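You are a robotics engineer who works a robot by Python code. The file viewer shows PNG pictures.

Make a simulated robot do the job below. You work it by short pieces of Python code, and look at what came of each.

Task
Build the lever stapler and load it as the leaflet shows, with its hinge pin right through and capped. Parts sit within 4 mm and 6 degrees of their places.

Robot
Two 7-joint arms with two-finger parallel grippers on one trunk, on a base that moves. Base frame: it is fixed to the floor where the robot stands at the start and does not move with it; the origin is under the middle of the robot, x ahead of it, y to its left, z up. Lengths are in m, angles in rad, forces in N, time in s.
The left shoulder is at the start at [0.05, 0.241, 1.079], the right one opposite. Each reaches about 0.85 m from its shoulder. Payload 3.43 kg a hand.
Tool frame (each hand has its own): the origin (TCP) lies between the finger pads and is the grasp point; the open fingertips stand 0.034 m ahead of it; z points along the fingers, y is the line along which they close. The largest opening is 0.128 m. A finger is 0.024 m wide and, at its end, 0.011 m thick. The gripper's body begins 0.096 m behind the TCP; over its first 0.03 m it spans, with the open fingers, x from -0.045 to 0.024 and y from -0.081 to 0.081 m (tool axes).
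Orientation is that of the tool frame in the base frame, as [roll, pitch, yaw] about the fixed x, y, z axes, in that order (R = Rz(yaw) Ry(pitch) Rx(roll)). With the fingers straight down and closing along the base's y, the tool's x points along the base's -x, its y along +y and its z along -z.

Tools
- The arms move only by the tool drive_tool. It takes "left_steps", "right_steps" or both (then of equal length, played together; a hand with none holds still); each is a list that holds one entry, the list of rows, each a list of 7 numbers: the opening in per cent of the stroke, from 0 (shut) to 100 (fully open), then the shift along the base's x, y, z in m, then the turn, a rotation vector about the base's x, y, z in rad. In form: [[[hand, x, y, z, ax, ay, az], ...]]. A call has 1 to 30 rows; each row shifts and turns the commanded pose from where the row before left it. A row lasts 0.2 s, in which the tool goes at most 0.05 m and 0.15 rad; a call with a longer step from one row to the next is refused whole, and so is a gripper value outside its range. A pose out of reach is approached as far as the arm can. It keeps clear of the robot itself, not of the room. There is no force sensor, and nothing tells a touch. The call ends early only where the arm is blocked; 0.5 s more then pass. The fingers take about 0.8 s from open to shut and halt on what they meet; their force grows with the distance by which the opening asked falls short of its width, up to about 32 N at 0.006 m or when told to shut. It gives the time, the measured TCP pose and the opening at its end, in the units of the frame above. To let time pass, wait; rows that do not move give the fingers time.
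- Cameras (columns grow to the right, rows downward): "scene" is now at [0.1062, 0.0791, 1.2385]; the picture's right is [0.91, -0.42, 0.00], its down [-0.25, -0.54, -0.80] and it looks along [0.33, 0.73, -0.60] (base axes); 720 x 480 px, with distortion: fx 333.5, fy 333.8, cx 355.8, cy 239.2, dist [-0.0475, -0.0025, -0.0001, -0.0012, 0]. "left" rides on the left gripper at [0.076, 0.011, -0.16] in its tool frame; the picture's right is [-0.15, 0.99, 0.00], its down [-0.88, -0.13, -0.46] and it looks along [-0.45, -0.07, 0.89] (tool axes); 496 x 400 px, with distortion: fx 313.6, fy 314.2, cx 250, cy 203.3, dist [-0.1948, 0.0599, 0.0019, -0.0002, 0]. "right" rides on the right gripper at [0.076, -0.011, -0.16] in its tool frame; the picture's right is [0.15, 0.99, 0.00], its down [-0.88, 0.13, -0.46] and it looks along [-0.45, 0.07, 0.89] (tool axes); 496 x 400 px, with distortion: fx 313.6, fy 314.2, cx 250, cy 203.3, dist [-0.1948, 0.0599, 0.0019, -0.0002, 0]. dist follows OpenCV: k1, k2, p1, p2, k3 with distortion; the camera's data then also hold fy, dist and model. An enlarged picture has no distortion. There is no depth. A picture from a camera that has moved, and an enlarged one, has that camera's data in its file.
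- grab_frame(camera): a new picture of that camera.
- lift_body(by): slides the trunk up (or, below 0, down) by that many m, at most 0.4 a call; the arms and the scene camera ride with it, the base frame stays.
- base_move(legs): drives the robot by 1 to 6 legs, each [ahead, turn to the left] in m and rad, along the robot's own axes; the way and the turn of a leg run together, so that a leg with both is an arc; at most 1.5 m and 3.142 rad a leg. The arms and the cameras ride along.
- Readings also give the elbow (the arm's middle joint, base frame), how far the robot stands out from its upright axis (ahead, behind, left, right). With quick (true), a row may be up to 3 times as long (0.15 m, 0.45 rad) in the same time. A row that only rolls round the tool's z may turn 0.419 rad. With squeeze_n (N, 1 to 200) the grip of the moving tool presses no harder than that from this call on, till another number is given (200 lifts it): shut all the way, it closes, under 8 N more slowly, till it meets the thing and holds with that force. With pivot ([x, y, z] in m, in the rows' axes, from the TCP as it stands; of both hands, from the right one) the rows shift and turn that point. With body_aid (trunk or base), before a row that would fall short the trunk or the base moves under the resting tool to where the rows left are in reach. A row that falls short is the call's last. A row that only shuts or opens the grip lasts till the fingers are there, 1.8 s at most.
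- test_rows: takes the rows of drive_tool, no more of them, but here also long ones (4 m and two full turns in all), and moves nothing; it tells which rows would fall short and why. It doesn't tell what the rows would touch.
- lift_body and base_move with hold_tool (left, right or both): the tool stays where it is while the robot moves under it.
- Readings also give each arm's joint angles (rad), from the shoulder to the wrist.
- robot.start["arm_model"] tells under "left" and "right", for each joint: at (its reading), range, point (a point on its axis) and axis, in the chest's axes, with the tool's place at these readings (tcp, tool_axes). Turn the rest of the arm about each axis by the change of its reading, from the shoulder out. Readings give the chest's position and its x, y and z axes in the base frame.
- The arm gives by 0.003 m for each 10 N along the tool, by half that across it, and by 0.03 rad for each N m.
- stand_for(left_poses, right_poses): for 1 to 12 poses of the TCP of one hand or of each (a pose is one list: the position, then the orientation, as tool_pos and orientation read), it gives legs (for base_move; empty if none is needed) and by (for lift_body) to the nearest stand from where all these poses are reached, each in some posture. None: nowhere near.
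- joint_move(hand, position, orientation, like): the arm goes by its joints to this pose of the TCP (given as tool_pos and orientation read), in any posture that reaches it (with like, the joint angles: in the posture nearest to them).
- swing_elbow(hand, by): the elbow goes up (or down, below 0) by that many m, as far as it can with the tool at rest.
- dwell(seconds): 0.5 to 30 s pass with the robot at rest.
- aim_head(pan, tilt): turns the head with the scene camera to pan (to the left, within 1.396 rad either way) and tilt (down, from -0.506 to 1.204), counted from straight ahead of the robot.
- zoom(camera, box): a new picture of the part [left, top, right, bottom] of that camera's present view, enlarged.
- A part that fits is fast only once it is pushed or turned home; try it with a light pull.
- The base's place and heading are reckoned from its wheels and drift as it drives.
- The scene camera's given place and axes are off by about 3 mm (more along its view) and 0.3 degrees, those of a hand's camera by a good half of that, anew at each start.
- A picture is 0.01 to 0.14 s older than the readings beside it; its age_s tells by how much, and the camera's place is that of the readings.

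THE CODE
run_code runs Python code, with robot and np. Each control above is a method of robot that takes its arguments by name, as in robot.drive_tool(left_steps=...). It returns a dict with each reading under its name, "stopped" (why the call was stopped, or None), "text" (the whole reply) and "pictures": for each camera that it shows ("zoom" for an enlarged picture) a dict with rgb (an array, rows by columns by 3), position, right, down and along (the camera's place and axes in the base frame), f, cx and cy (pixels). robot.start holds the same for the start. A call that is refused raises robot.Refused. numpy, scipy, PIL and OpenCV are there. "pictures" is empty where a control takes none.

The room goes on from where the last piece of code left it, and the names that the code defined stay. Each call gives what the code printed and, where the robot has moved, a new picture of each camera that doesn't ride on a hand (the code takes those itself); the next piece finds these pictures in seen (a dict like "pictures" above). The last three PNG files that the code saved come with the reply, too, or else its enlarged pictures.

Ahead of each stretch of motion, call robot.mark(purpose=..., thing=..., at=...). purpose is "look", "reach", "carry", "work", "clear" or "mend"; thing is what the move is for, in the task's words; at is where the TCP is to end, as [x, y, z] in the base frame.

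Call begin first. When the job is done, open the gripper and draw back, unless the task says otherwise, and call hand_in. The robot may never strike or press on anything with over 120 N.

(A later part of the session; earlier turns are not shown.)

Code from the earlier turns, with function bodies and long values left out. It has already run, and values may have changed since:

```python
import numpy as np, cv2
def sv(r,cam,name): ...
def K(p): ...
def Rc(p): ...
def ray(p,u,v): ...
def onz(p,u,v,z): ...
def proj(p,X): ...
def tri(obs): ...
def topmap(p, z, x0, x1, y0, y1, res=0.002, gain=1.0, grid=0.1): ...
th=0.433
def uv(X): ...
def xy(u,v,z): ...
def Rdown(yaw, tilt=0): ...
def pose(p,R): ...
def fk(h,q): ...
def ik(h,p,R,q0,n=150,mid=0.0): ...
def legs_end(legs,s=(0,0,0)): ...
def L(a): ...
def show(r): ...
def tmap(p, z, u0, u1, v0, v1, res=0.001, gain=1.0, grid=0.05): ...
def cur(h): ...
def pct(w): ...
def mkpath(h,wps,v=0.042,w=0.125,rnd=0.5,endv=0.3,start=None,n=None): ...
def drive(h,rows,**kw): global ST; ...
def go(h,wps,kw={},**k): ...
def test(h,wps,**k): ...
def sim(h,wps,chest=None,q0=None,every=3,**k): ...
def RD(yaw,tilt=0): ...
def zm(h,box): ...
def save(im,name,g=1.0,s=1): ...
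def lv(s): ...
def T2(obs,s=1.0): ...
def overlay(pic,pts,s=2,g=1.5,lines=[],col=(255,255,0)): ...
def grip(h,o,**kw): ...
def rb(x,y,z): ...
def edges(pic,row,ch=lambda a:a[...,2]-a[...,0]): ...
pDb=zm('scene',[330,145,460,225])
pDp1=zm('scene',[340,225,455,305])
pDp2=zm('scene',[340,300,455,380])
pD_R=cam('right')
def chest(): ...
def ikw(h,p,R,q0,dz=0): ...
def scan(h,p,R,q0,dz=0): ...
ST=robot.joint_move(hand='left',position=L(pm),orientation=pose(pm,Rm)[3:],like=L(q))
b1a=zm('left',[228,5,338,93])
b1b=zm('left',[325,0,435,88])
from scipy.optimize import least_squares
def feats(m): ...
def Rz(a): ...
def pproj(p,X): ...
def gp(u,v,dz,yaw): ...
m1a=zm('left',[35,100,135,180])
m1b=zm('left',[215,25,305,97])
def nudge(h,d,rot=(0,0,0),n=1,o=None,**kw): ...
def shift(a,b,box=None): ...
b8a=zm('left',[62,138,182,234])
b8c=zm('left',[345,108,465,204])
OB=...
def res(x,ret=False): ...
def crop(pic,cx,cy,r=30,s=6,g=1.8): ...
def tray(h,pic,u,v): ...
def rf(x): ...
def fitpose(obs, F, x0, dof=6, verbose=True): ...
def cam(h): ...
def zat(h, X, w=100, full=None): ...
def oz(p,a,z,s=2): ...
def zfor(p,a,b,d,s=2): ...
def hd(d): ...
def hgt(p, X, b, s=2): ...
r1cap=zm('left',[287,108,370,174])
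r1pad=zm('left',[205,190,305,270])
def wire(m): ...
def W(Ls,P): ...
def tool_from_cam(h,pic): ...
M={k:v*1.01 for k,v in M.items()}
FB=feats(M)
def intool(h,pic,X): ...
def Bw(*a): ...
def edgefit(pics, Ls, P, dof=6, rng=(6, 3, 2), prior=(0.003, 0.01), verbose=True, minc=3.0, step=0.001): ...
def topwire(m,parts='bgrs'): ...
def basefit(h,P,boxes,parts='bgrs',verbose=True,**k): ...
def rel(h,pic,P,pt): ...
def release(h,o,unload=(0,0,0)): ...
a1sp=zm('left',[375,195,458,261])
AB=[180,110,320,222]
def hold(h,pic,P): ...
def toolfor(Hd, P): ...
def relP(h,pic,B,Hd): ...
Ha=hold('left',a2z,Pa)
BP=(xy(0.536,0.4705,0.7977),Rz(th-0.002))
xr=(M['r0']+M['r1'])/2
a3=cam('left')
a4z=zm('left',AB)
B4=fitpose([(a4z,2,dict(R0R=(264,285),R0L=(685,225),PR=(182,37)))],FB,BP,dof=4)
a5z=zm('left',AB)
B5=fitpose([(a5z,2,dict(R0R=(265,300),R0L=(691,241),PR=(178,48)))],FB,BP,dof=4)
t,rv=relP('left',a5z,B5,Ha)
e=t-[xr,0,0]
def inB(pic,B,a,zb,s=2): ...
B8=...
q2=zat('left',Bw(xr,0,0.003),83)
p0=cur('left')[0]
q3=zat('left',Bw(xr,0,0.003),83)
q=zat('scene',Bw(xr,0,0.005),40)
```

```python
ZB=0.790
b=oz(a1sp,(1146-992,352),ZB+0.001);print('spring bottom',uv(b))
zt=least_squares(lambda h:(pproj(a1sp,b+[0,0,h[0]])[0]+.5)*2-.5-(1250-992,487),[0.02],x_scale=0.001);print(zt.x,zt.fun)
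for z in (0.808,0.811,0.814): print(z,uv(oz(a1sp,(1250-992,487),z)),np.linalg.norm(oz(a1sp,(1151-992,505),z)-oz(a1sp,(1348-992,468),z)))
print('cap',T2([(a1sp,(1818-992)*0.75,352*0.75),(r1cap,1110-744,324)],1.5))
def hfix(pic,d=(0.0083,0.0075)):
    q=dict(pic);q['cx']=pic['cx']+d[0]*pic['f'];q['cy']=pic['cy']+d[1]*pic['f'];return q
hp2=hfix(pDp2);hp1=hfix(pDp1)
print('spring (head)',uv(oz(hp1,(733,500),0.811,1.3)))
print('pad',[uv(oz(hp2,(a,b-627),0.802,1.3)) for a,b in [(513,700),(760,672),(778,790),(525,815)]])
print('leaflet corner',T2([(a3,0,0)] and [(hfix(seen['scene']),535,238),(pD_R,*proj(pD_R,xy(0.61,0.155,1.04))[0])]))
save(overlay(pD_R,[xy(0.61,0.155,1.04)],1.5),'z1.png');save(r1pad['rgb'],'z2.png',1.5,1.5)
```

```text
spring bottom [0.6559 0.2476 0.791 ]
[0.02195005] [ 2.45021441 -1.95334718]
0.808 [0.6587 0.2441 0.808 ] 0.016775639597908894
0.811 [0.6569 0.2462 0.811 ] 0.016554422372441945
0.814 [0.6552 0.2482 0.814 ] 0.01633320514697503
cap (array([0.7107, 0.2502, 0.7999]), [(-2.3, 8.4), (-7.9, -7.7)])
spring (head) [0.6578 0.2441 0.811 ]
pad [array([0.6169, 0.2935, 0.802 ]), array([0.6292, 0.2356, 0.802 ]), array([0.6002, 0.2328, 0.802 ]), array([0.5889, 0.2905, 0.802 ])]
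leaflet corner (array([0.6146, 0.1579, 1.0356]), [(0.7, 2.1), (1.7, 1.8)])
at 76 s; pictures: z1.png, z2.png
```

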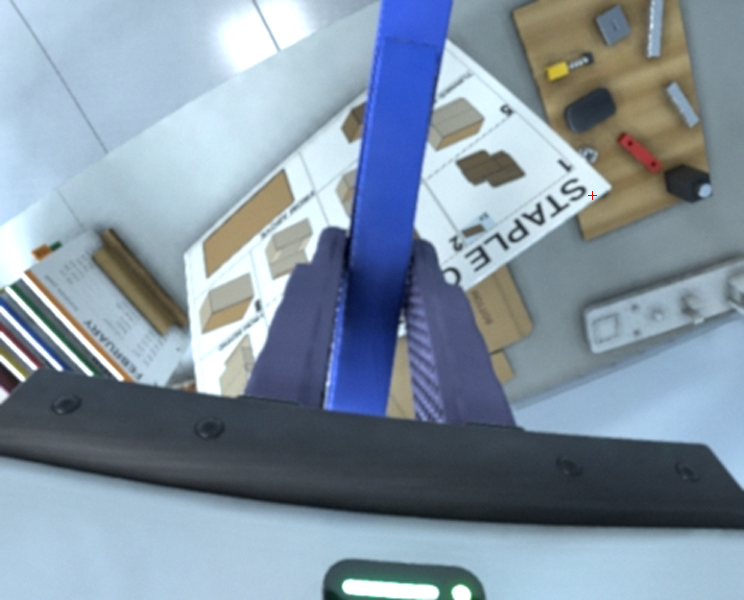

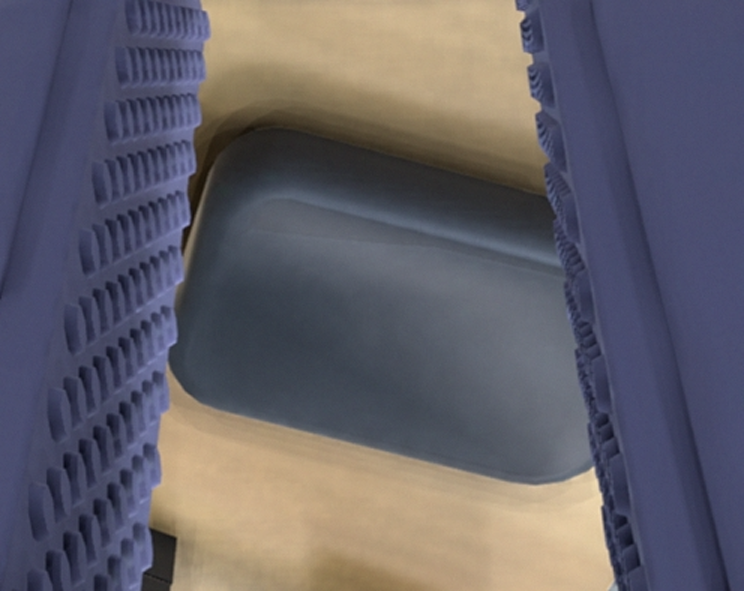

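```python
print('leaflet corner',T2([(hfix(seen['scene']),535,238),(pD_R,610/1.5,188/1.5)]))
robot.mark(purpose='clear',thing='anvil',at=L(cur('left')[0]+[0,0,0.04]))
release('left',34,(0.0005,0,0.0045))
q4=zat('scene',Bw(xr,0,0.005),40);save(q4['rgb'],'z2.png',1.8,1)
robot.mark(purpose='reach',thing='spring',at=L(xy(0.656,0.247,0.836)))
p,R=cur('left')
wps=[(p+[0,0,0.045],R,34,0.03),(xy(0.68,0.37,0.915),RD(-0.9),25),(xy(0.657,0.26,0.885),RD(-1.42),19),(xy(0.6565,0.247,0.865),RD(-1.42),19)]
sim('left',wps,every=100);go('left',wps)
s1=cam('left');s1z=zat('left',xy(0.656,0.247,0.805),110,s1);save(s1z['rgb'],'z1.png',1.3,2)
```

```text
leaflet corner (array([0.6068, 0.166 , 1.0489]), [(0.0, 0.2), (0.2, 0.2)])
released 0.0428 [0.7483 0.4699 0.8383]
15 tcp [0.66 0.25 0.86] elb [0.57 0.53 1.15] wr [0.66 0.25 1.1 ] [ 1.35 -0.11 -1.69  1.19  1.4  -1.41 -0.08] e0.000
left rows 15 err mm [-0.5 -0.2 -0.6] rot [ 0.     0.005 -0.007] at [0.656  0.2468 0.8644] open 0.0253 q [1.356, -0.113, -1.682, 1.189, 1.407, -1.414, -0.093] elb [0.5684 0.5294 1.1525]
at 80 s; pictures: scene, z2.png, z1.png
```

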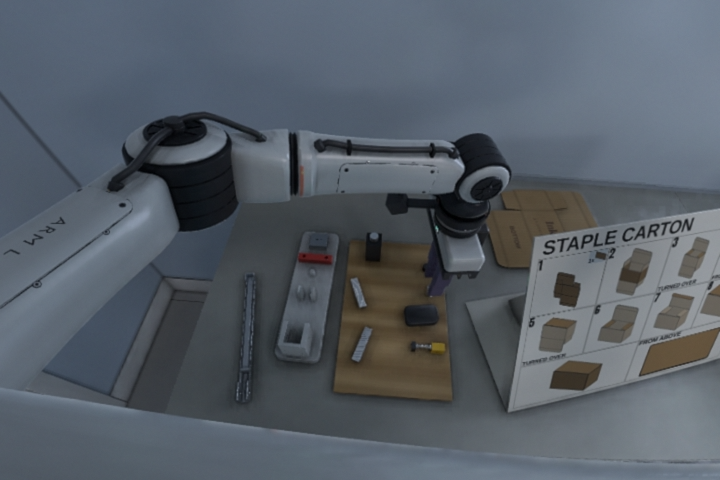

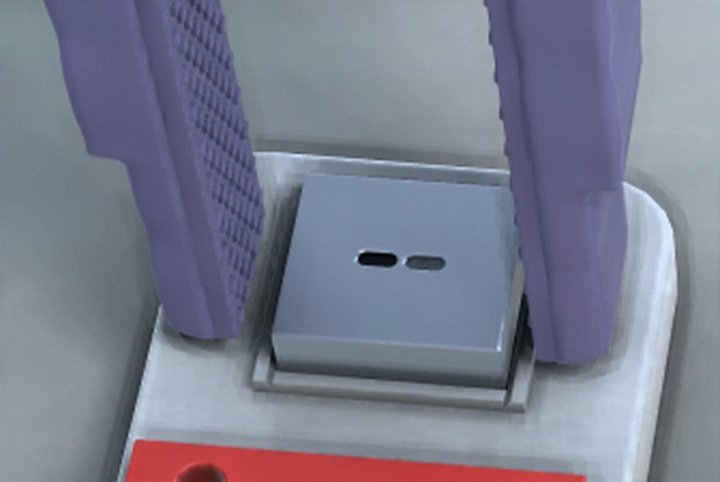

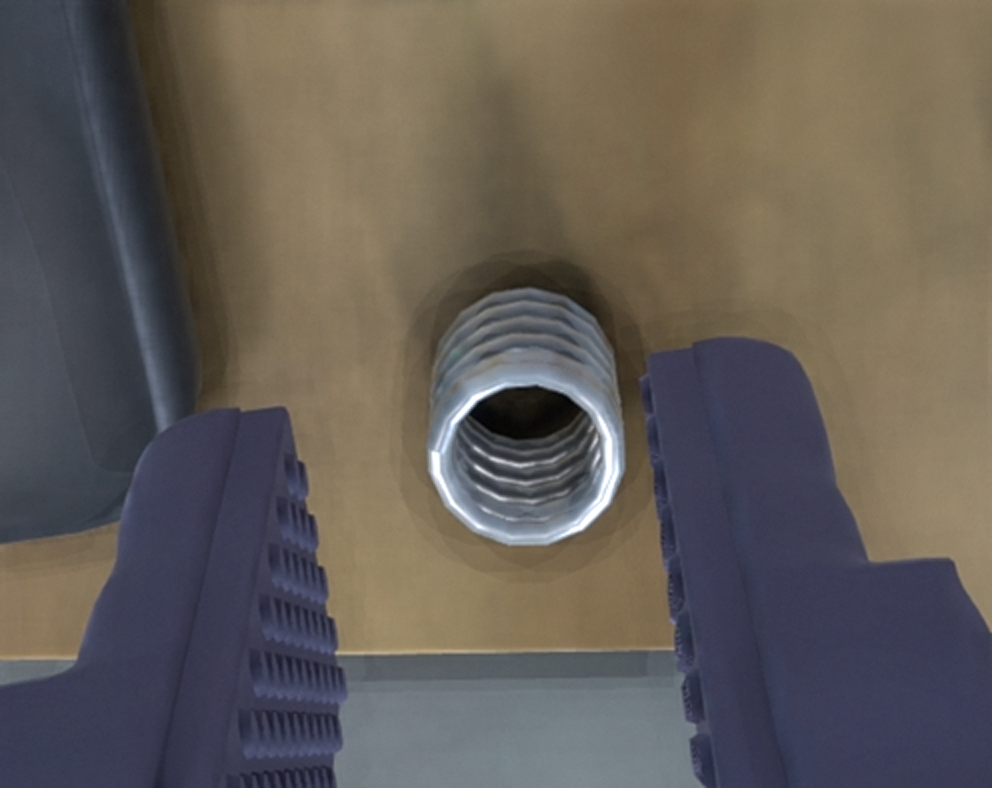

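```python
print(T2([(s1z,527,456),(a1sp,1250-992,487)],2))
c=oz(s1z,(527,456),0.8105);p,R=tool_from_cam('left',s1z);print(uv(c),uv(p),np.round(R.T@(c-p),4))
print('pad edge',uv(oz(s1z,(200,380),0.797)))
d=c-p;go('left',[(cur('left')[0]+[d[0],d[1],0.836-p[2]],RD(-1.42),19)],v=0.015)
grip('left',0,squeeze_n=15)
s2=cam('left');SB=[195,130,305,218];s2z=zm('left',SB);save(s2z['rgb'],'z1.png',1.3,2)
```

```text
(array([0.6585, 0.2438, 0.8081]), [(1.0, -2.0), (-0.9, 1.8)])
[0.6583 0.2443 0.8105] [0.655  0.2468 0.8636] [-0.0029  0.0031  0.0531]
pad edge [0.6302 0.2463 0.797 ]
left rows 3 err mm [ 0.2 -1.3 -0.1] rot [-0.001 -0.003  0.004] at [0.6596 0.2431 0.8367] open 0.0253 q [1.304, -0.141, -1.707, 1.115, 1.37, -1.37, -0.113] elb [0.5595 0.5204 1.1373]
opening 0.0156 [0.6596 0.2435 0.8366] [3.139, 0.001, 2.16]
at 82 s; pictures: scene, z1.png
```

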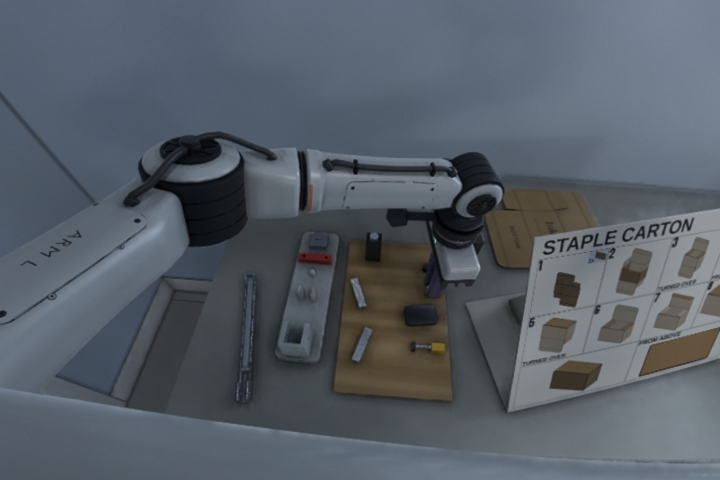

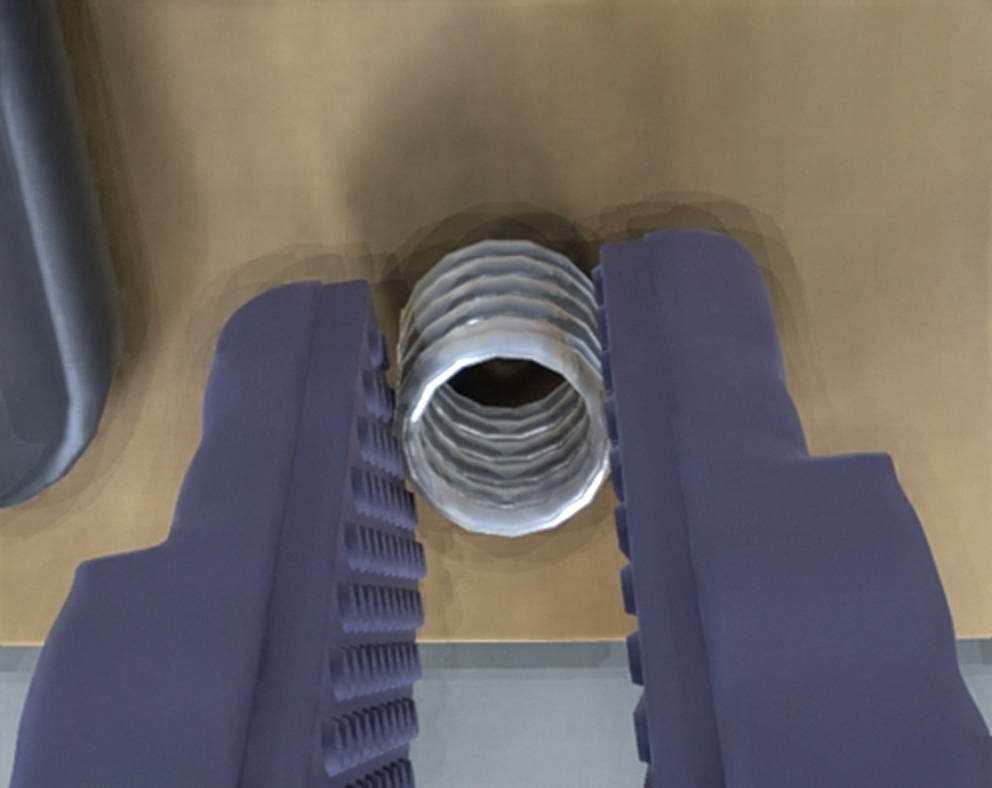

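```python
t1=intool('left',s2z,oz(s2z,(508,437),0.8105));print(t1,np.linalg.norm(oz(s2z,(399,452),0.8105)-oz(s2z,(616,422),0.8105)))
e1=intool('left',s2z,oz(s2z,(492,241),0.791));e2=intool('left',s2z,oz(s2z,(515,407),0.791));print(e1,e2)
sb=np.array([(t1[0]+(e1[0]-0.008+e2[0]+0.0058)/2)/2,t1[1],e1[2]+0.001]);print(sb)
Rs=RD(0.0);T=Bw(M['xs'],0,0.001)-Rs@sb;print(uv(T))
robot.mark(purpose='carry',thing='spring',at=L(T))
p,R=cur('left')
go('left',[(p+xy(0,0.003,0.03),R,None,0.025),(xy(0.66,0.33,0.89),RD(-1.0)),(xy(0.672,0.45,0.895),Rs),(T+[0,0,0.022],Rs,None,0.025)])
s3=cam('left');save(overlay(s3,[],2,1.4,W(topwire(M),BP)),'z1.png');s3z=zm('left',SB);save(overlay(s3z,[],2,1.4,W(topwire(M),BP)),'z2.png')
```

```text
[-0.0001558   0.00034136  0.0265979 ] 0.015962157062009697
[0.0082997  0.0003816  0.04607754] [-0.0056641   0.00016385  0.04611068]
[3.10017346e-05 3.41360579e-04 4.70775404e-02]
[0.6733 0.4699 0.8458]
left rows 16 err mm [0.  1.  0.1] rot [-0.003  0.001 -0.002] at [0.6733 0.4709 0.8679] open 0.0156 q [1.306, 0.564, -1.595, 1.689, 1.328, -1.435, 1.15] elb [0.5359 0.7335 1.1496]
at 86 s; pictures: scene, z1.png, z2.png
```

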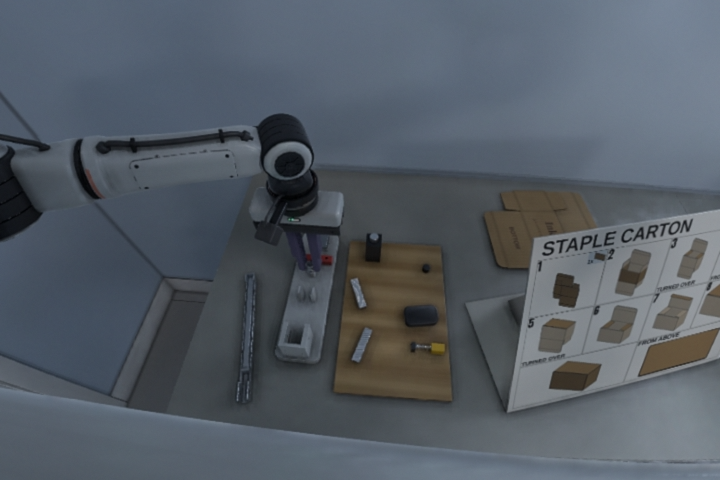

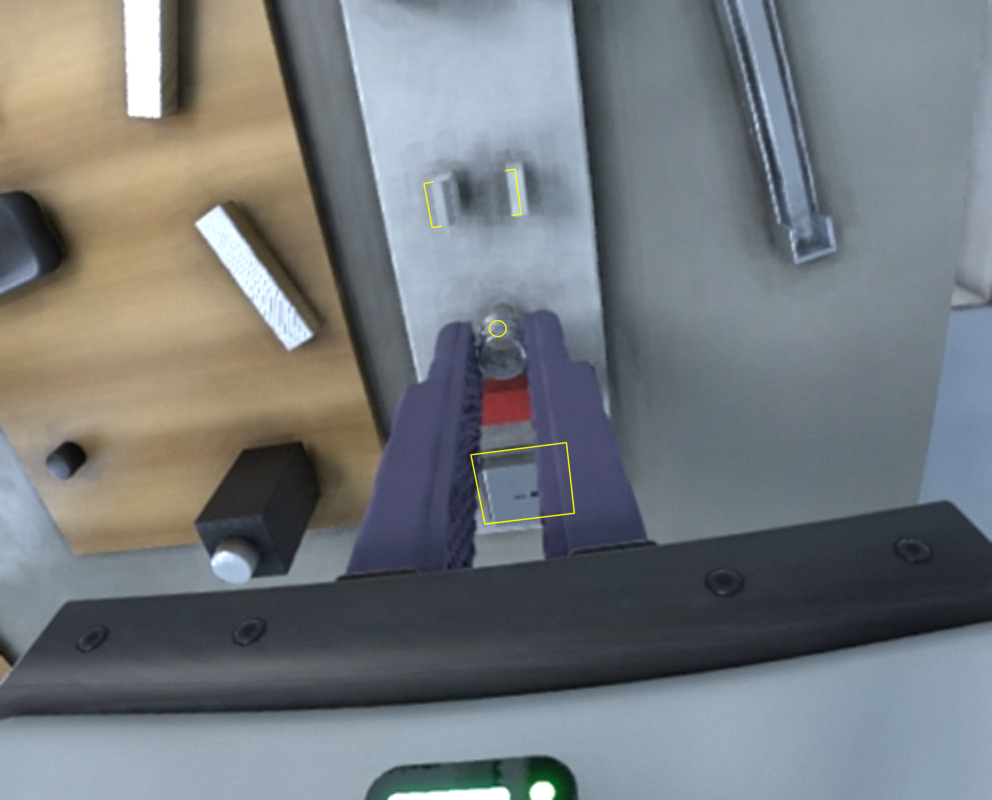

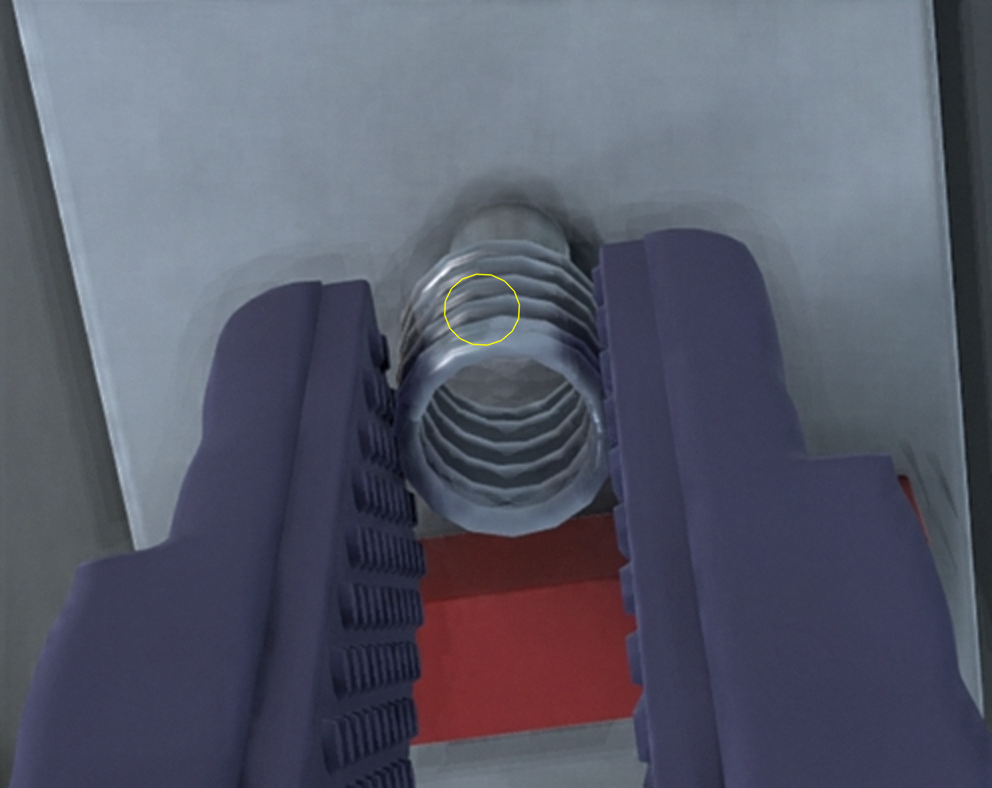

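```python
gz=zm('left',[190,60,290,140])
for a in [(16,0),(134,548),(934,0),(983,700)]: print(np.round(inB(s3z,BP,a,-0.0005)*1000,1))
print('peg foot',np.round(inB(s3z,BP,(503,204),0)*1000,1))
B5=edgefit([gz],topwire(M,'g'),BP,dof=4,rng=(14,5,2),prior=(0.003,0.003),step=0.0005)
save(overlay(gz,[],2,1.4,W(topwire(M),B5)),'z1.png')
print(np.round((rel('left',gz,B5,sb)-[M['xs'],0,0])*1000,2))
mg3=zm('left',[345,60,445,140]);mg3b=zm('left',[325,0,425,80]);s3cap=zm('left',[0,197,83,263])
```

```text
[109.9 -35.1  -0.5]
[160.4 -35.7  -0.5]
[121.1  40.4  -0.5]
[187.5  39.9  -0.5]
peg foot [133.    2.4   0. ]
edgefit n 7 med 0.32 shift mm [ 0.4 -0.6  0.1] pose [0.5364 0.4699 0.7978] rpy [ 0.     0.    -0.002]
[-0.85  2.74 21.95]
at 86 s; pictures: z1.png
```

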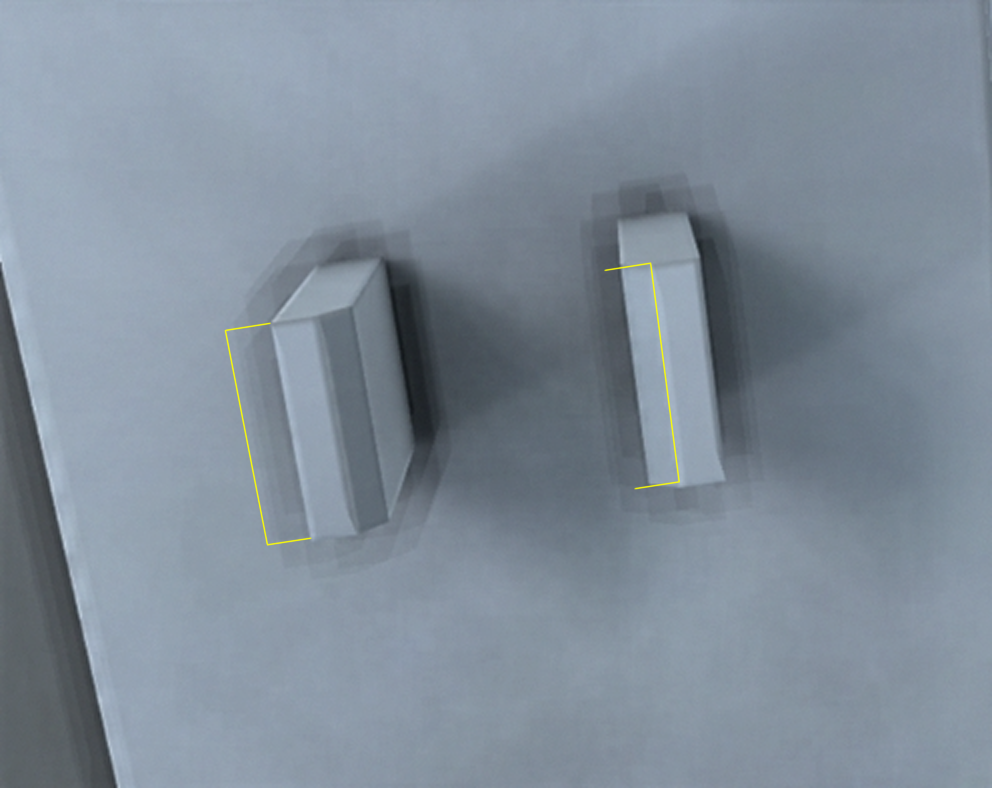

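```python
FB['SPf']=(M['xs']-0.005,0,0)
B5=fitpose([(gz,2,dict(GR0=(272,322),GR1=(312,538),GL0=(699,258),GL1=(724,481),GLb0=(619,219))),(s3z,2,dict(SPf=(503,204)))],FB,BP,dof=4)
e=rel('left',gz,B5,sb)-[M['xs'],0,0.001];print(np.round(e*1000,2))
nudge('left',(-e[0],-e[1],-0.012),n=3)
s4z=zm('left',SB);gz2=zm('left',[190,60,290,140]);save(np.hstack([s4z['rgb'],gz2['rgb']]),'z1.png',1.4,2)
```

```text
pose [0.5365 0.4735 0.7983] rpy [ 0.      0.     -0.0072] rms 1.31 max 3.5
[-0.89 -0.15 20.37]
left moved mm [  0.9   1.4 -13.3] rot [-0.    -0.001  0.   ] at [0.6742 0.4723 0.8546] open 0.0156
at 87 s; pictures: scene, z1.png
```

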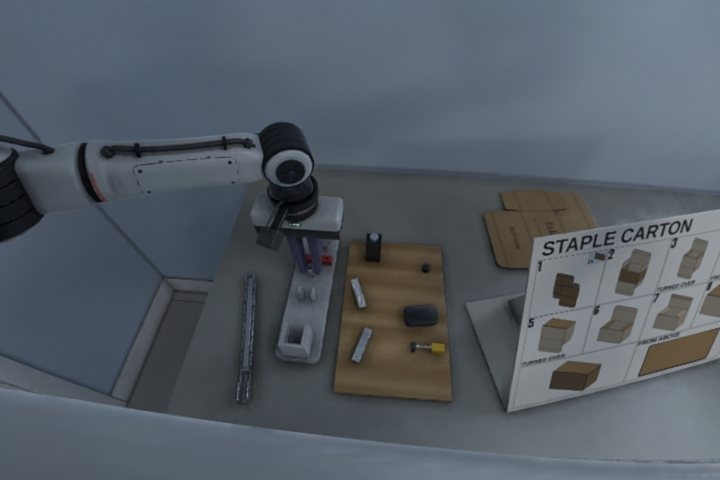

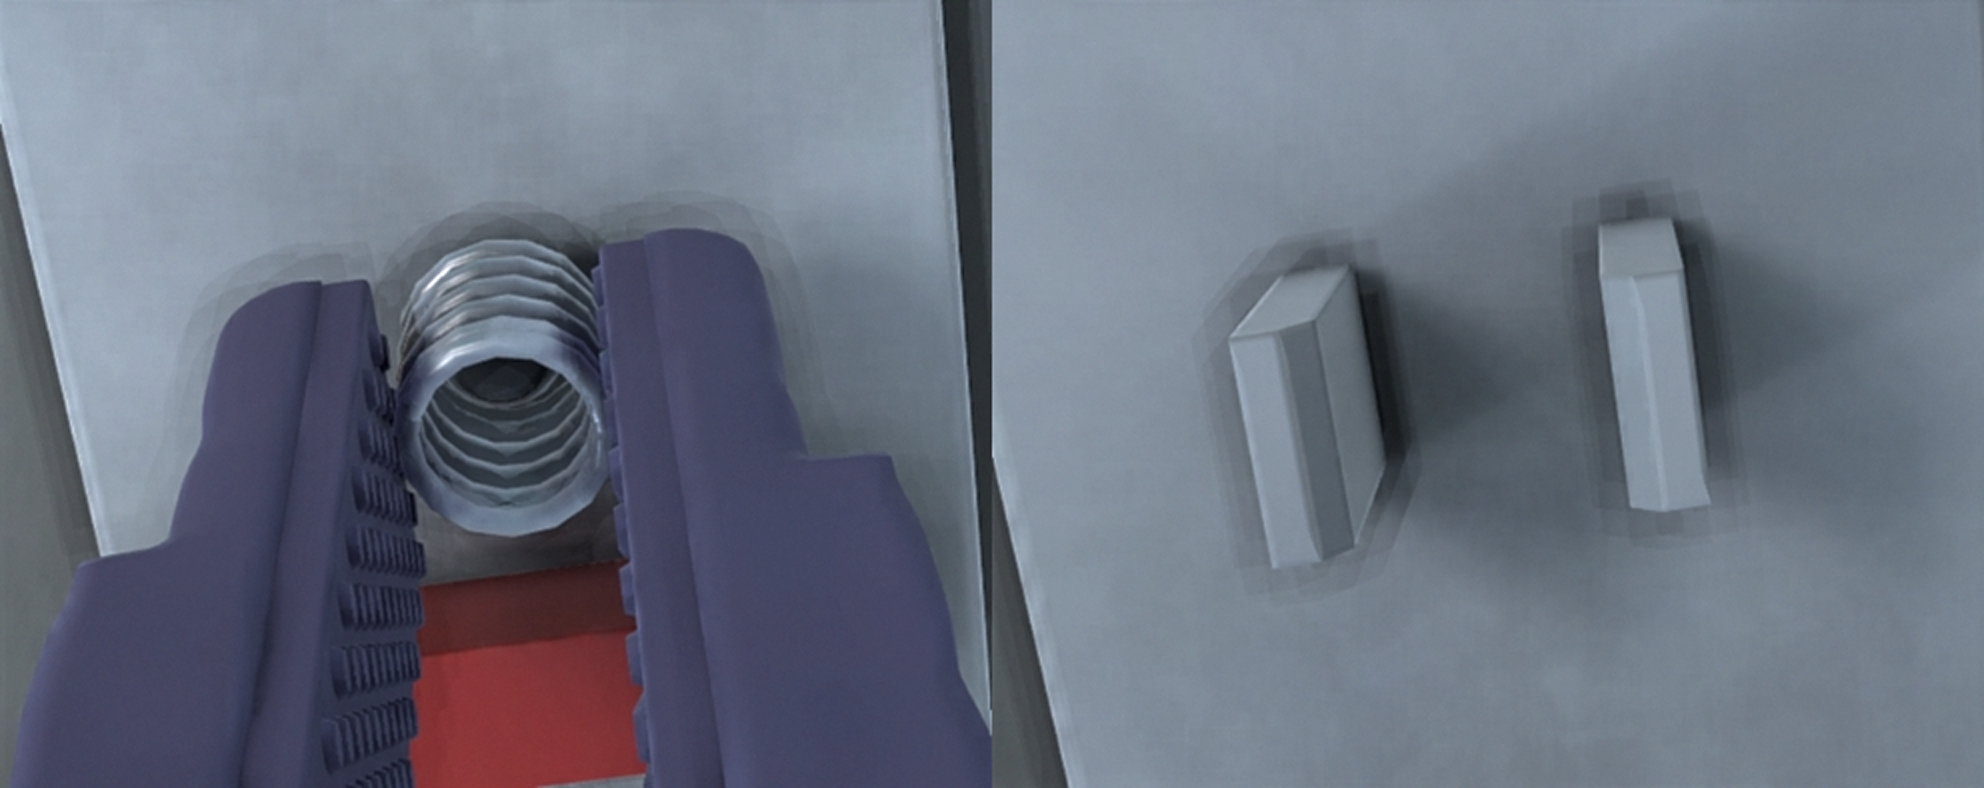

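```python
B6=fitpose([(gz2,2,dict(GR0=(1230-992,337),GR1=(1273-992,569),GL0=(1683-992,268),GL1=(1709-992,505),GLb0=(1600-992,225)))],FB,B5,dof=4)
e=rel('left',gz2,B6,sb)-[M['xs'],0,0.001];print(np.round(e*1000,2))
nudge('left',(-e[0]*0.5,-e[1]*0.5,-e[2]-0.002),n=3)
s5z=zm('left',SB);q=zat('scene',Bw(M['xs'],0,0.01),45);save(s5z['rgb'],'z1.png',1.4,1.5);save(q['rgb'],'z2.png',1.8,1)
```

```text
pose [0.5366 0.4713 0.7986] rpy [ 0.      0.     -0.0073] rms 1.66 max 3.1
[-0.14  0.63  8.79]
left moved mm [-0.4 -1.3 -7. ] rot [ 0.002  0.001 -0.   ] at [0.6738 0.471  0.8476] open 0.0156
at 88 s; pictures: scene, z1.png, z2.png
```

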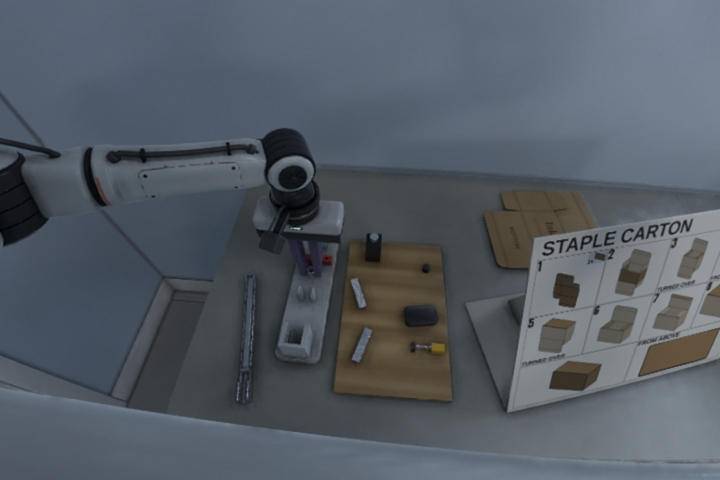

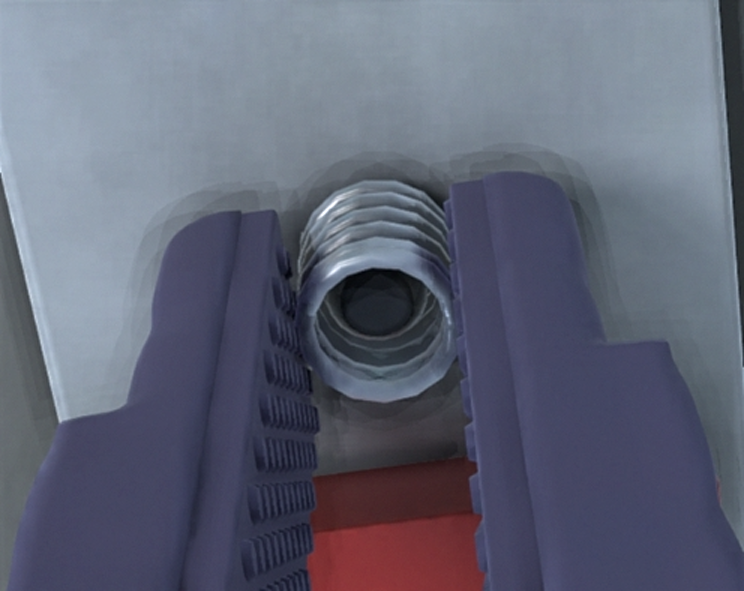

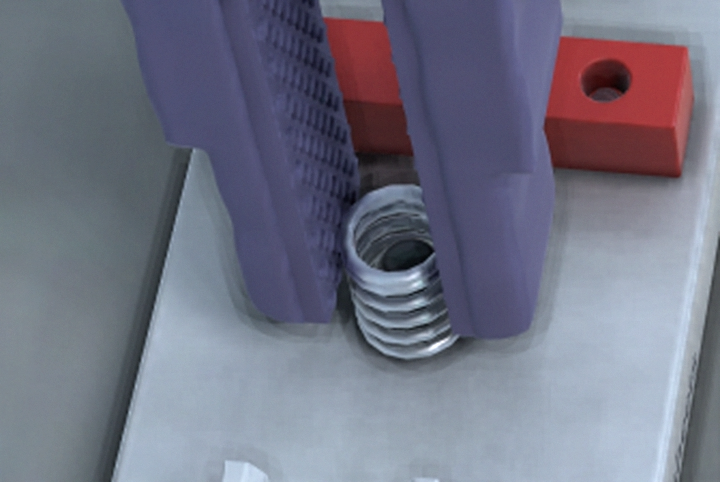

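```python
robot.mark(purpose='clear',thing='spring',at=L(cur('left')[0]+[0,0,0.04]))
release('left',22,(0,0,0.003))
ZT=0.782
Q0=dict(ea=.014,eb=.014,mw=.009,mi=.0075,eh=.02,mh=.011,wh=.01,s0=.032,s1=.036,sh=.018,sw=.007,n0=.20,n1=.218,nh=.02)
def mfe(m):
    g=type('o',(),m);mm=(g.mw+g.mi)/2
    return dict(ELr=(-g.ea,mm,g.eh),ELf=(g.eb,mm,g.eh),ERr=(-g.ea,-mm,g.eh),ERf=(g.eb,-mm,g.eh),ERrb=(-g.ea,-g.mw,0),ERfb=(g.eb,-g.mw,0),WRr=(g.eb,-g.mw,g.wh),HRo=(0,-g.mw,g.mh),HLi=(0,g.mi,g.mh),
      S0L=(g.s0,g.sw,g.sh),S1L=(g.s1,g.sw,g.sh),S1R=(g.s1,-g.sw,g.sh),S0R=(g.s0,-g.sw,g.sh),N0L=(g.n0,g.mw,g.nh),N1L=(g.n1,g.mw,g.nh),N1R=(g.n1,-g.mw,g.nh),N1Rb=(g.n1,-g.mw,0),N0R=(g.n0,-g.mw,g.nh),N0Rw=(g.n0,-g.mw,g.wh))
OM=[(m1a,dict(ELr=(103,380),ELf=(353,283),ERr=(138,514),ERf=(390,414),ERrb=(286,575),ERfb=(516,483),WRr=(459,453),HRo=(326,505),HLi=(291,375),S0L=(548,244),S1L=(581,232),S1R=(616,347),S0R=(583,359))),
(m1b,dict(N0L=(558,211),N1L=(709,153),N1R=(783,322),N1Rb=(774,455),N0R=(629,381),N0Rw=(624,454)))]
mk=list(Q0)
def mres(x):
    F=mfe(dict(zip(mk,x)));y=x[len(mk):];t=np.array([y[0],y[1],ZT]);R=Rz(y[2]);out=[]
    for p,ob in OM:
        for n,a in ob.items(): out+=list((pproj(p,R@np.array(F[n])+t)[0]+.5)*2-.5-a)
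    return np.array(out)
s=least_squares(mres,np.r_[list(Q0.values()),xy(0.455,0.545,0)[:2],th+0.22],loss='soft_l1',x_scale=0.001)
Q=dict(zip(mk,s.x));y=s.x[len(mk):];MP=(np.array([y[0],y[1],ZT]),Rz(y[2]))
print({k:float(round(v*1000,2)) for k,v in Q.items()},uv(MP[0]),y[2]-th,np.round(np.std(s.fun),2))
# seat and ledge of the hinge block
for n,a,X in [('seat front left',(672,345),None)]: pass
def onplane(pic,B,a,ax,val,s=2):
    d=B[1].T@ray(pic,(a[0]+.5)/s-.5,(a[1]+.5)/s-.5);o=B[1].T@(pic['position']-B[0]);return np.round((o+d*(val-o[ax])/d[ax])*1000,2)
print('seat corner at wall',onplane(b8a,B8,(642,287),1,M['wi']),'ledge top at wall',onplane(b8a,B8,(626,284),1,M['wi']),'seat foot',onplane(b8a,B8,(752,347),1,M['wi']))
print('ledge rear',onplane(b8a,B8,(303,325),1,M['wi']),'rear wall chamfer',onplane(b8a,B8,(101,263),2,M['hb']),onplane(b8a,B8,(141,266),1,M['wi']))
print({k:float(round(v*1000,2)) for k,v in M.items()})
```

```text
released 0.0285 [0.6731 0.4711 0.8485]
{'ea': 12.89, 'eb': 14.76, 'mw': 8.33, 'mi': 6.71, 'eh': 19.41, 'mh': 9.77, 'wh': 9.2, 's0': 32.88, 's1': 36.51, 'sh': 14.68, 'sw': 6.65, 'n0': 201.5, 'n1': 215.14, 'nh': 19.13} [0.4548 0.5439 0.782 ] 0.22308595675548287 1.33
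seat corner at wall [14.95 13.7  23.63] ledge top at wall [14.22 13.7  25.11] seat foot [14.73 13.7  -0.63]
ledge rear [-14.25  13.7   25.9 ] rear wall chamfer [-15.77  13.4   49.35] [-14.49  13.7   46.59]
{'xa': 19.99, 'xb': 19.74, 'wb': 21.42, 'wi': 13.7, 'hb': 49.35, 'hz': 33.83, 'g0': 80.33, 'g1': 94.13, 'go': 13.98, 'gi': 8.99, 'hg': 33.69, 'xs': 137.28, 'hs': 13.82, 'xp': 169.39, 'yp': 22.0, 'hp': 8.81, 'r0': 195.18, 'r1': 232.08, 'rw': 20.27, 'hr': 2.58, 'lx': 14.57, 'lz': 25.47}
at 89 s; pictures: scene
```

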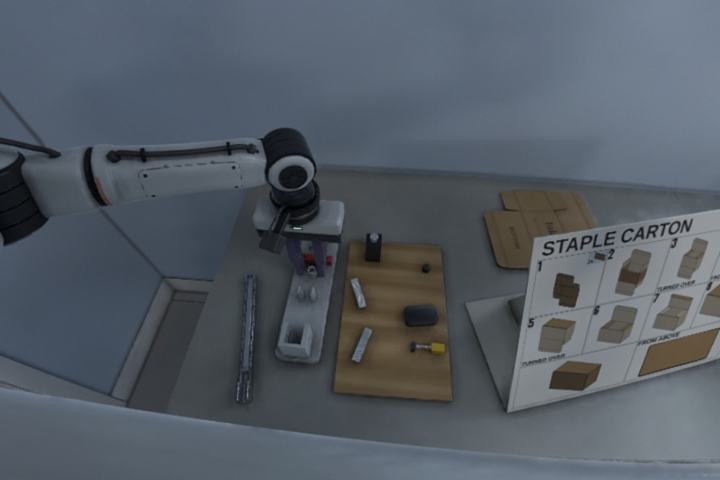

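```python
def mwire(m,rear=True,front=True):
    g=type('o',(),m);Ls=[];t=np.linspace(0,2*np.pi,17)
    for sg in (1,-1):
        if rear: Ls.append([(-g.ea,sg*g.mi,g.eh),(-g.ea,sg*g.mw,g.eh),(g.eb,sg*g.mw,g.eh),(g.eb,sg*g.mi,g.eh),(-g.ea,sg*g.mi,g.eh)])
        Ls.append([(g.eb+0.001,sg*g.mw,g.wh),(g.n0,sg*g.mw,g.wh)])
    if rear: Ls.append([(g.s0,g.sw,g.sh),(g.s1,g.sw,g.sh),(g.s1,-g.sw,g.sh),(g.s0,-g.sw,g.sh),(g.s0,g.sw,g.sh)])
    if front: Ls.append([(g.n0,g.mw,g.nh),(g.n1,g.mw,g.nh),(g.n1,-g.mw,g.nh),(g.n0,-g.mw,g.nh)])
    return Ls
my=hd(MP[1][:,0]);Gm=MP[0]+MP[1]@np.array([0.055,0,0.0025+0.0337]);print(uv(Gm))
robot.mark(purpose='reach',thing='magazine',at=L(Gm))
p,R=cur('left')
wps=[(p+[0,0,0.035],R,22,0.03),(xy(0.60,0.53,0.905),RD(0.12),23),(Gm+[0,0,0.045],RD(my),23)]
test('left',wps+[(Gm,RD(my))]);go('left',wps)
g1=cam('left');g1z=zat('left',MP[0]+MP[1]@np.array([0.015,0,0.012]),130,g1);save(overlay(g1,[],1.5,1.3,W(mwire(Q),MP)),'z1.png');save(overlay(g1z,[],2,1.3,W(mwire(Q),MP)),'z2.png');save(g1z['rgb'],'z3.png',1.3,2)
```

```text
[0.5085 0.556  0.8182]
9 every row is in reach
left rows 8 err mm [ 0.4 -0.9  0.7] rot [-0.002  0.002 -0.   ] at [0.5089 0.5551 0.8639] open 0.0296 q [1.199, 1.033, -1.672, 2.363, 1.133, -1.414, 1.604] elb [0.4365 0.8416 1.1548]
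at 91 s; pictures: scene, z1.png, z2.png, z3.png
```

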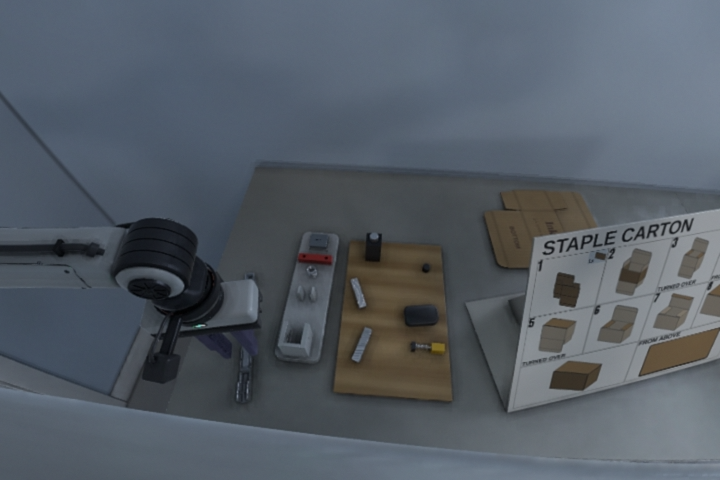

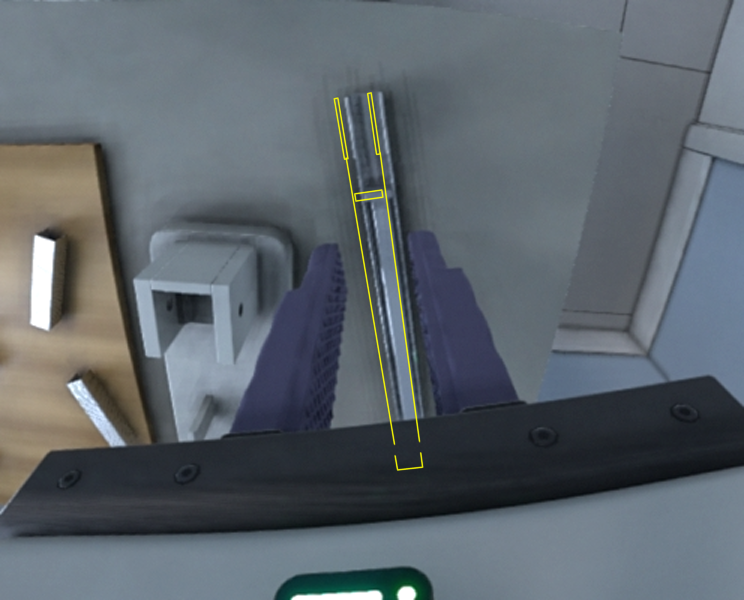

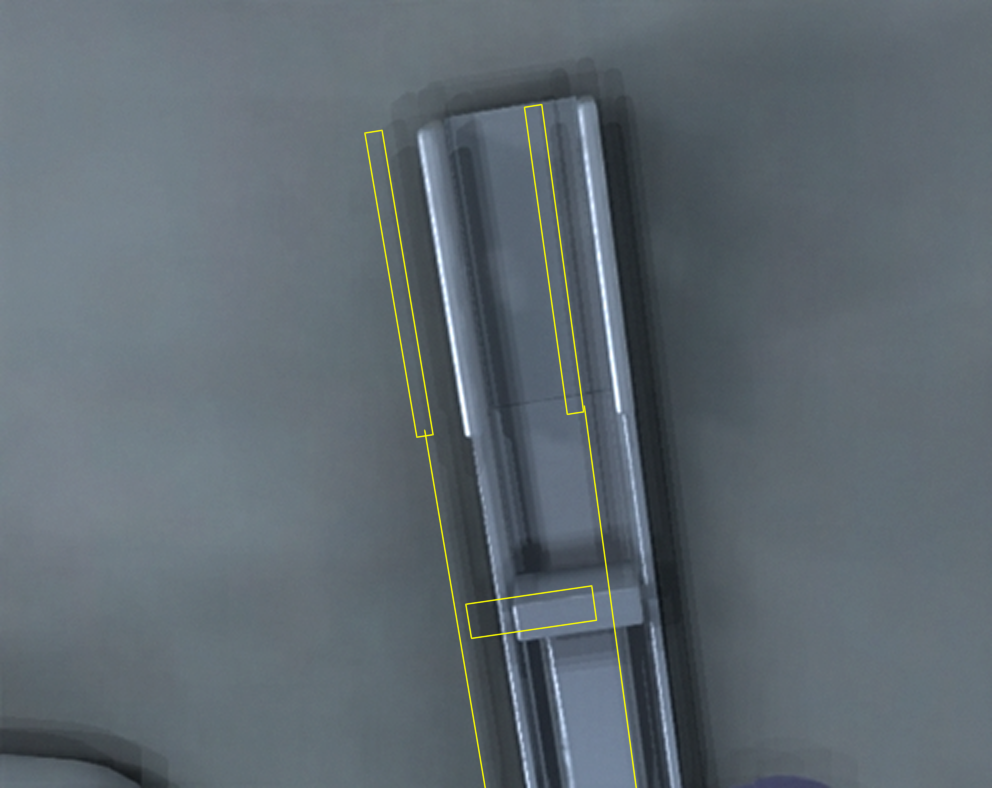

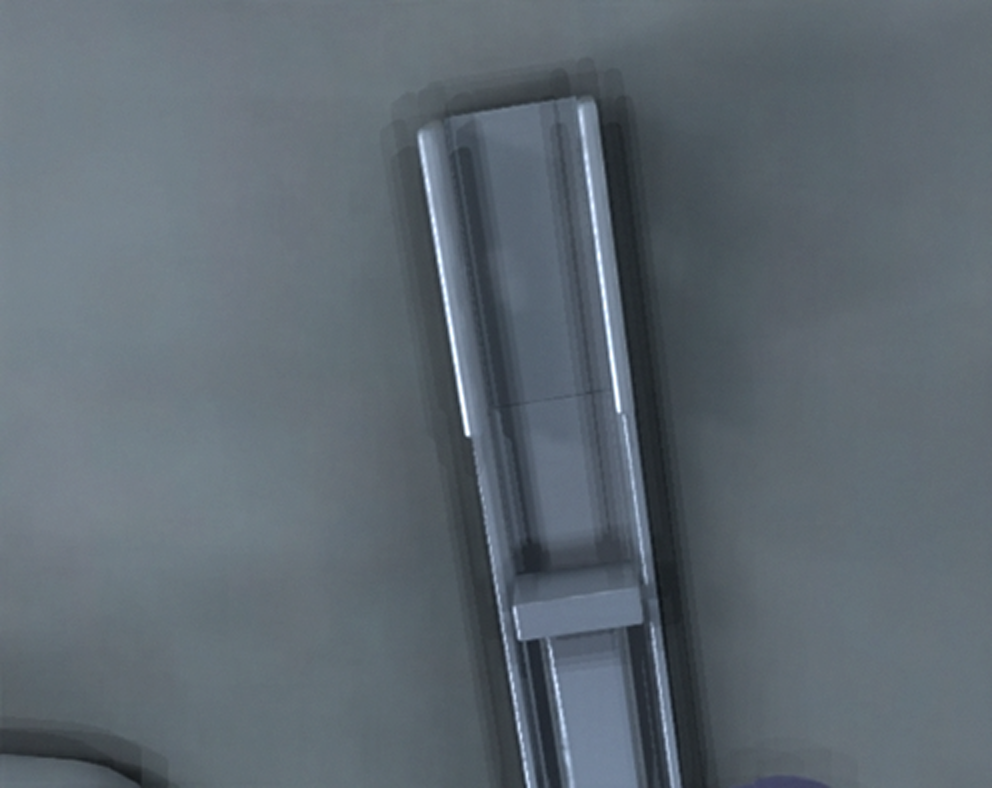

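```python
Bd=fitpose([(pDb,1.5,OB[5][3])],FB,(xy(0.928,0.428,0.8),Rz(th-np.pi/2-0.08)))
print('plate bottom',onplane(pDb,Bd,(497,541),1,-0.0378,1.5),onplane(pDb,Bd,(800,571),1,-0.0378,1.5))
Bd=fitpose([(b1a,2,OB[3][3]),(b1b,2,OB[4][3])],FB,(xy(0.928,0.428,0.8),Rz(th-np.pi/2-0.08)))
print('plate bottom',onplane(b1a,Bd,(500,661),1,-0.0378),onplane(b1b,Bd,(500,616),1,-0.0378))
gb=zm('left',[75,135,205,239]);save(overlay(gb,[],2,1.3,W(topwire(M,'b'),BP)),'z1.png')
gm=zm('left',[215,190,325,278]);save(gm['rgb'],'z2.png',1.3,2)
```

```text
pose [0.9299 0.4208 0.7881] rpy [-0.0156 -0.0045 -1.6537] rms 1.24 max 2.6
plate bottom [105.43 -37.8  -19.86] [190.23 -37.8  -16.28]
pose [0.9306 0.4273 0.7967] rpy [ 5.5000e-03 -9.0000e-04 -1.6538e+00] rms 0.89 max 3.0
plate bottom [ 36.82 -37.8  -15.91] [183.05 -37.8  -14.62]
at 91 s; pictures: z1.png, z2.png
```

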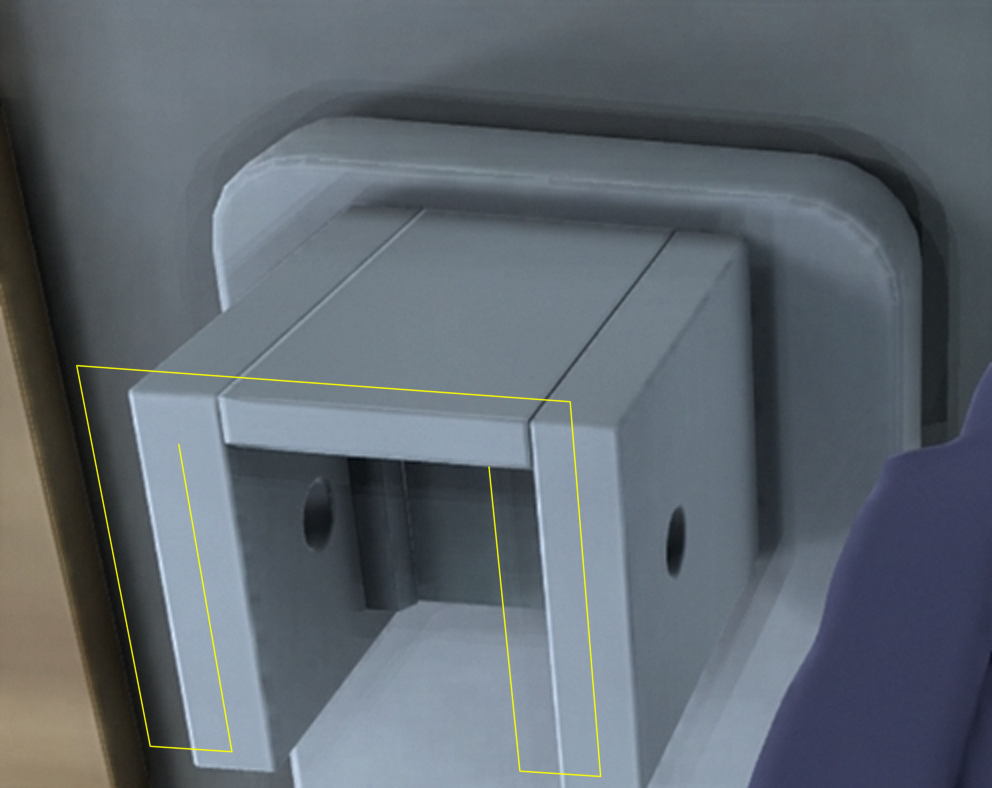

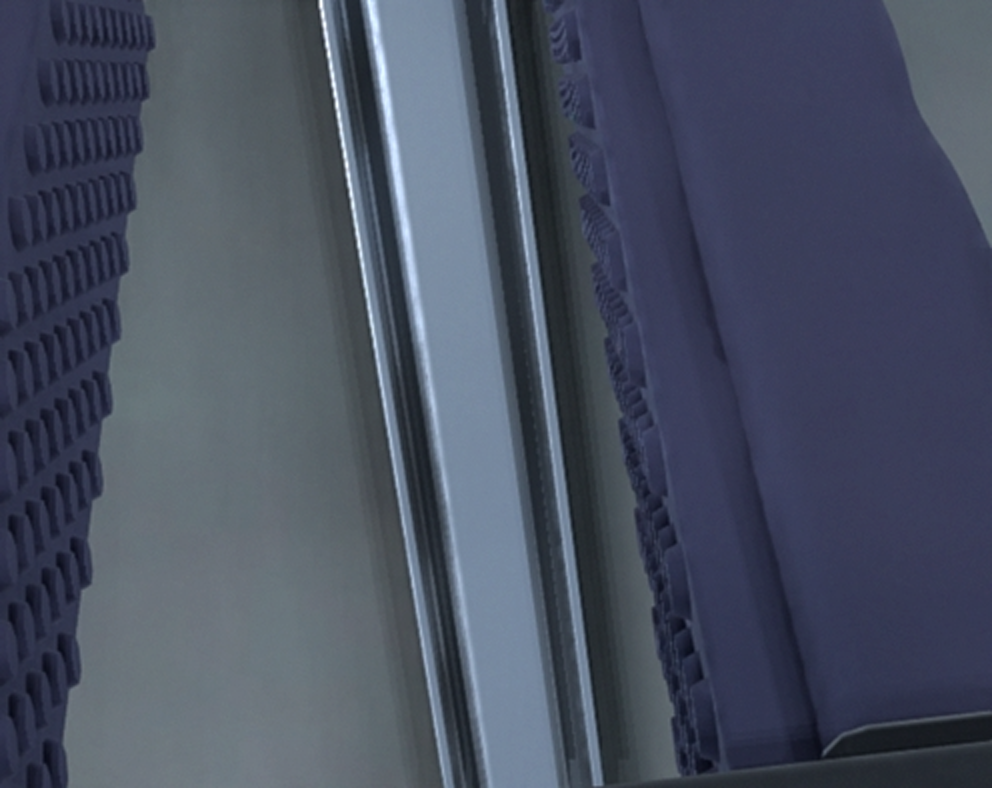

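```python
Bg=fitpose([(gb,2,dict(TRR=(130,391),TRL=(618,428),TFR=(196,766),IFR=(274,771),HLo=(675,542),HRi=(318,513),BRR=(348,207),BRL=(745,236)))],FB,BP,dof=4)
zt=Bg[0][2]-0.016
a=(oz(g1z,(426,128),zt+Q['eh'])+oz(g1z,(587,101),zt+Q['eh']))/2;b=(oz(g1z,(473,437),zt+Q['eh'])+oz(g1z,(626,413),zt+Q['eh']))/2
c=(oz(gm,(441,780),zt+Q['wh'])+oz(gm,(603,780),zt+Q['wh']))/2
print(uv(a),uv(b),uv(c),np.linalg.norm(b-a),hd(c-a),hd(c-b))
my=hd(c-a);p,R=tool_from_cam('left',g1z);dirm=xy(np.cos(my),np.sin(my),0)
Gm=a+dirm*(0.055+0.0135);Gm[2]=zt+0.0025+0.0337;print(uv(Gm),uv(p))
go('left',[(cur('left')[0]+Gm-p,RD(my),23)],v=0.02)
g2=cam('left');g2z=zm('left',[170,50,330,178]);save(g2z['rgb'],'z1.png',1.3,2)
q=zat('scene',Gm-[0,0,0.03],60);save(q['rgb'],'z2.png',1.8,1)
```

```text
pose [0.5384 0.4744 0.7972] rpy [ 0.      0.     -0.0045] rms 1.55 max 4.0
[0.4416 0.546  0.8006] [0.4691 0.5521 0.8006] [0.6297 0.5883 0.7904] 0.02816168779418469 0.22158632811939194 0.22218875699472018
[0.5084 0.561  0.8174] [0.5101 0.5572 0.8623]
left rows 4 err mm [ 1.6  0.5 -0.7] rot [-0.002  0.002  0.001] at [0.5088 0.5594 0.8182] open 0.0296 q [1.134, 1.019, -1.754, 2.285, 1.021, -1.318, 1.59] elb [0.4331 0.8368 1.1387]
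at 92 s; pictures: scene, z1.png, z2.png
```

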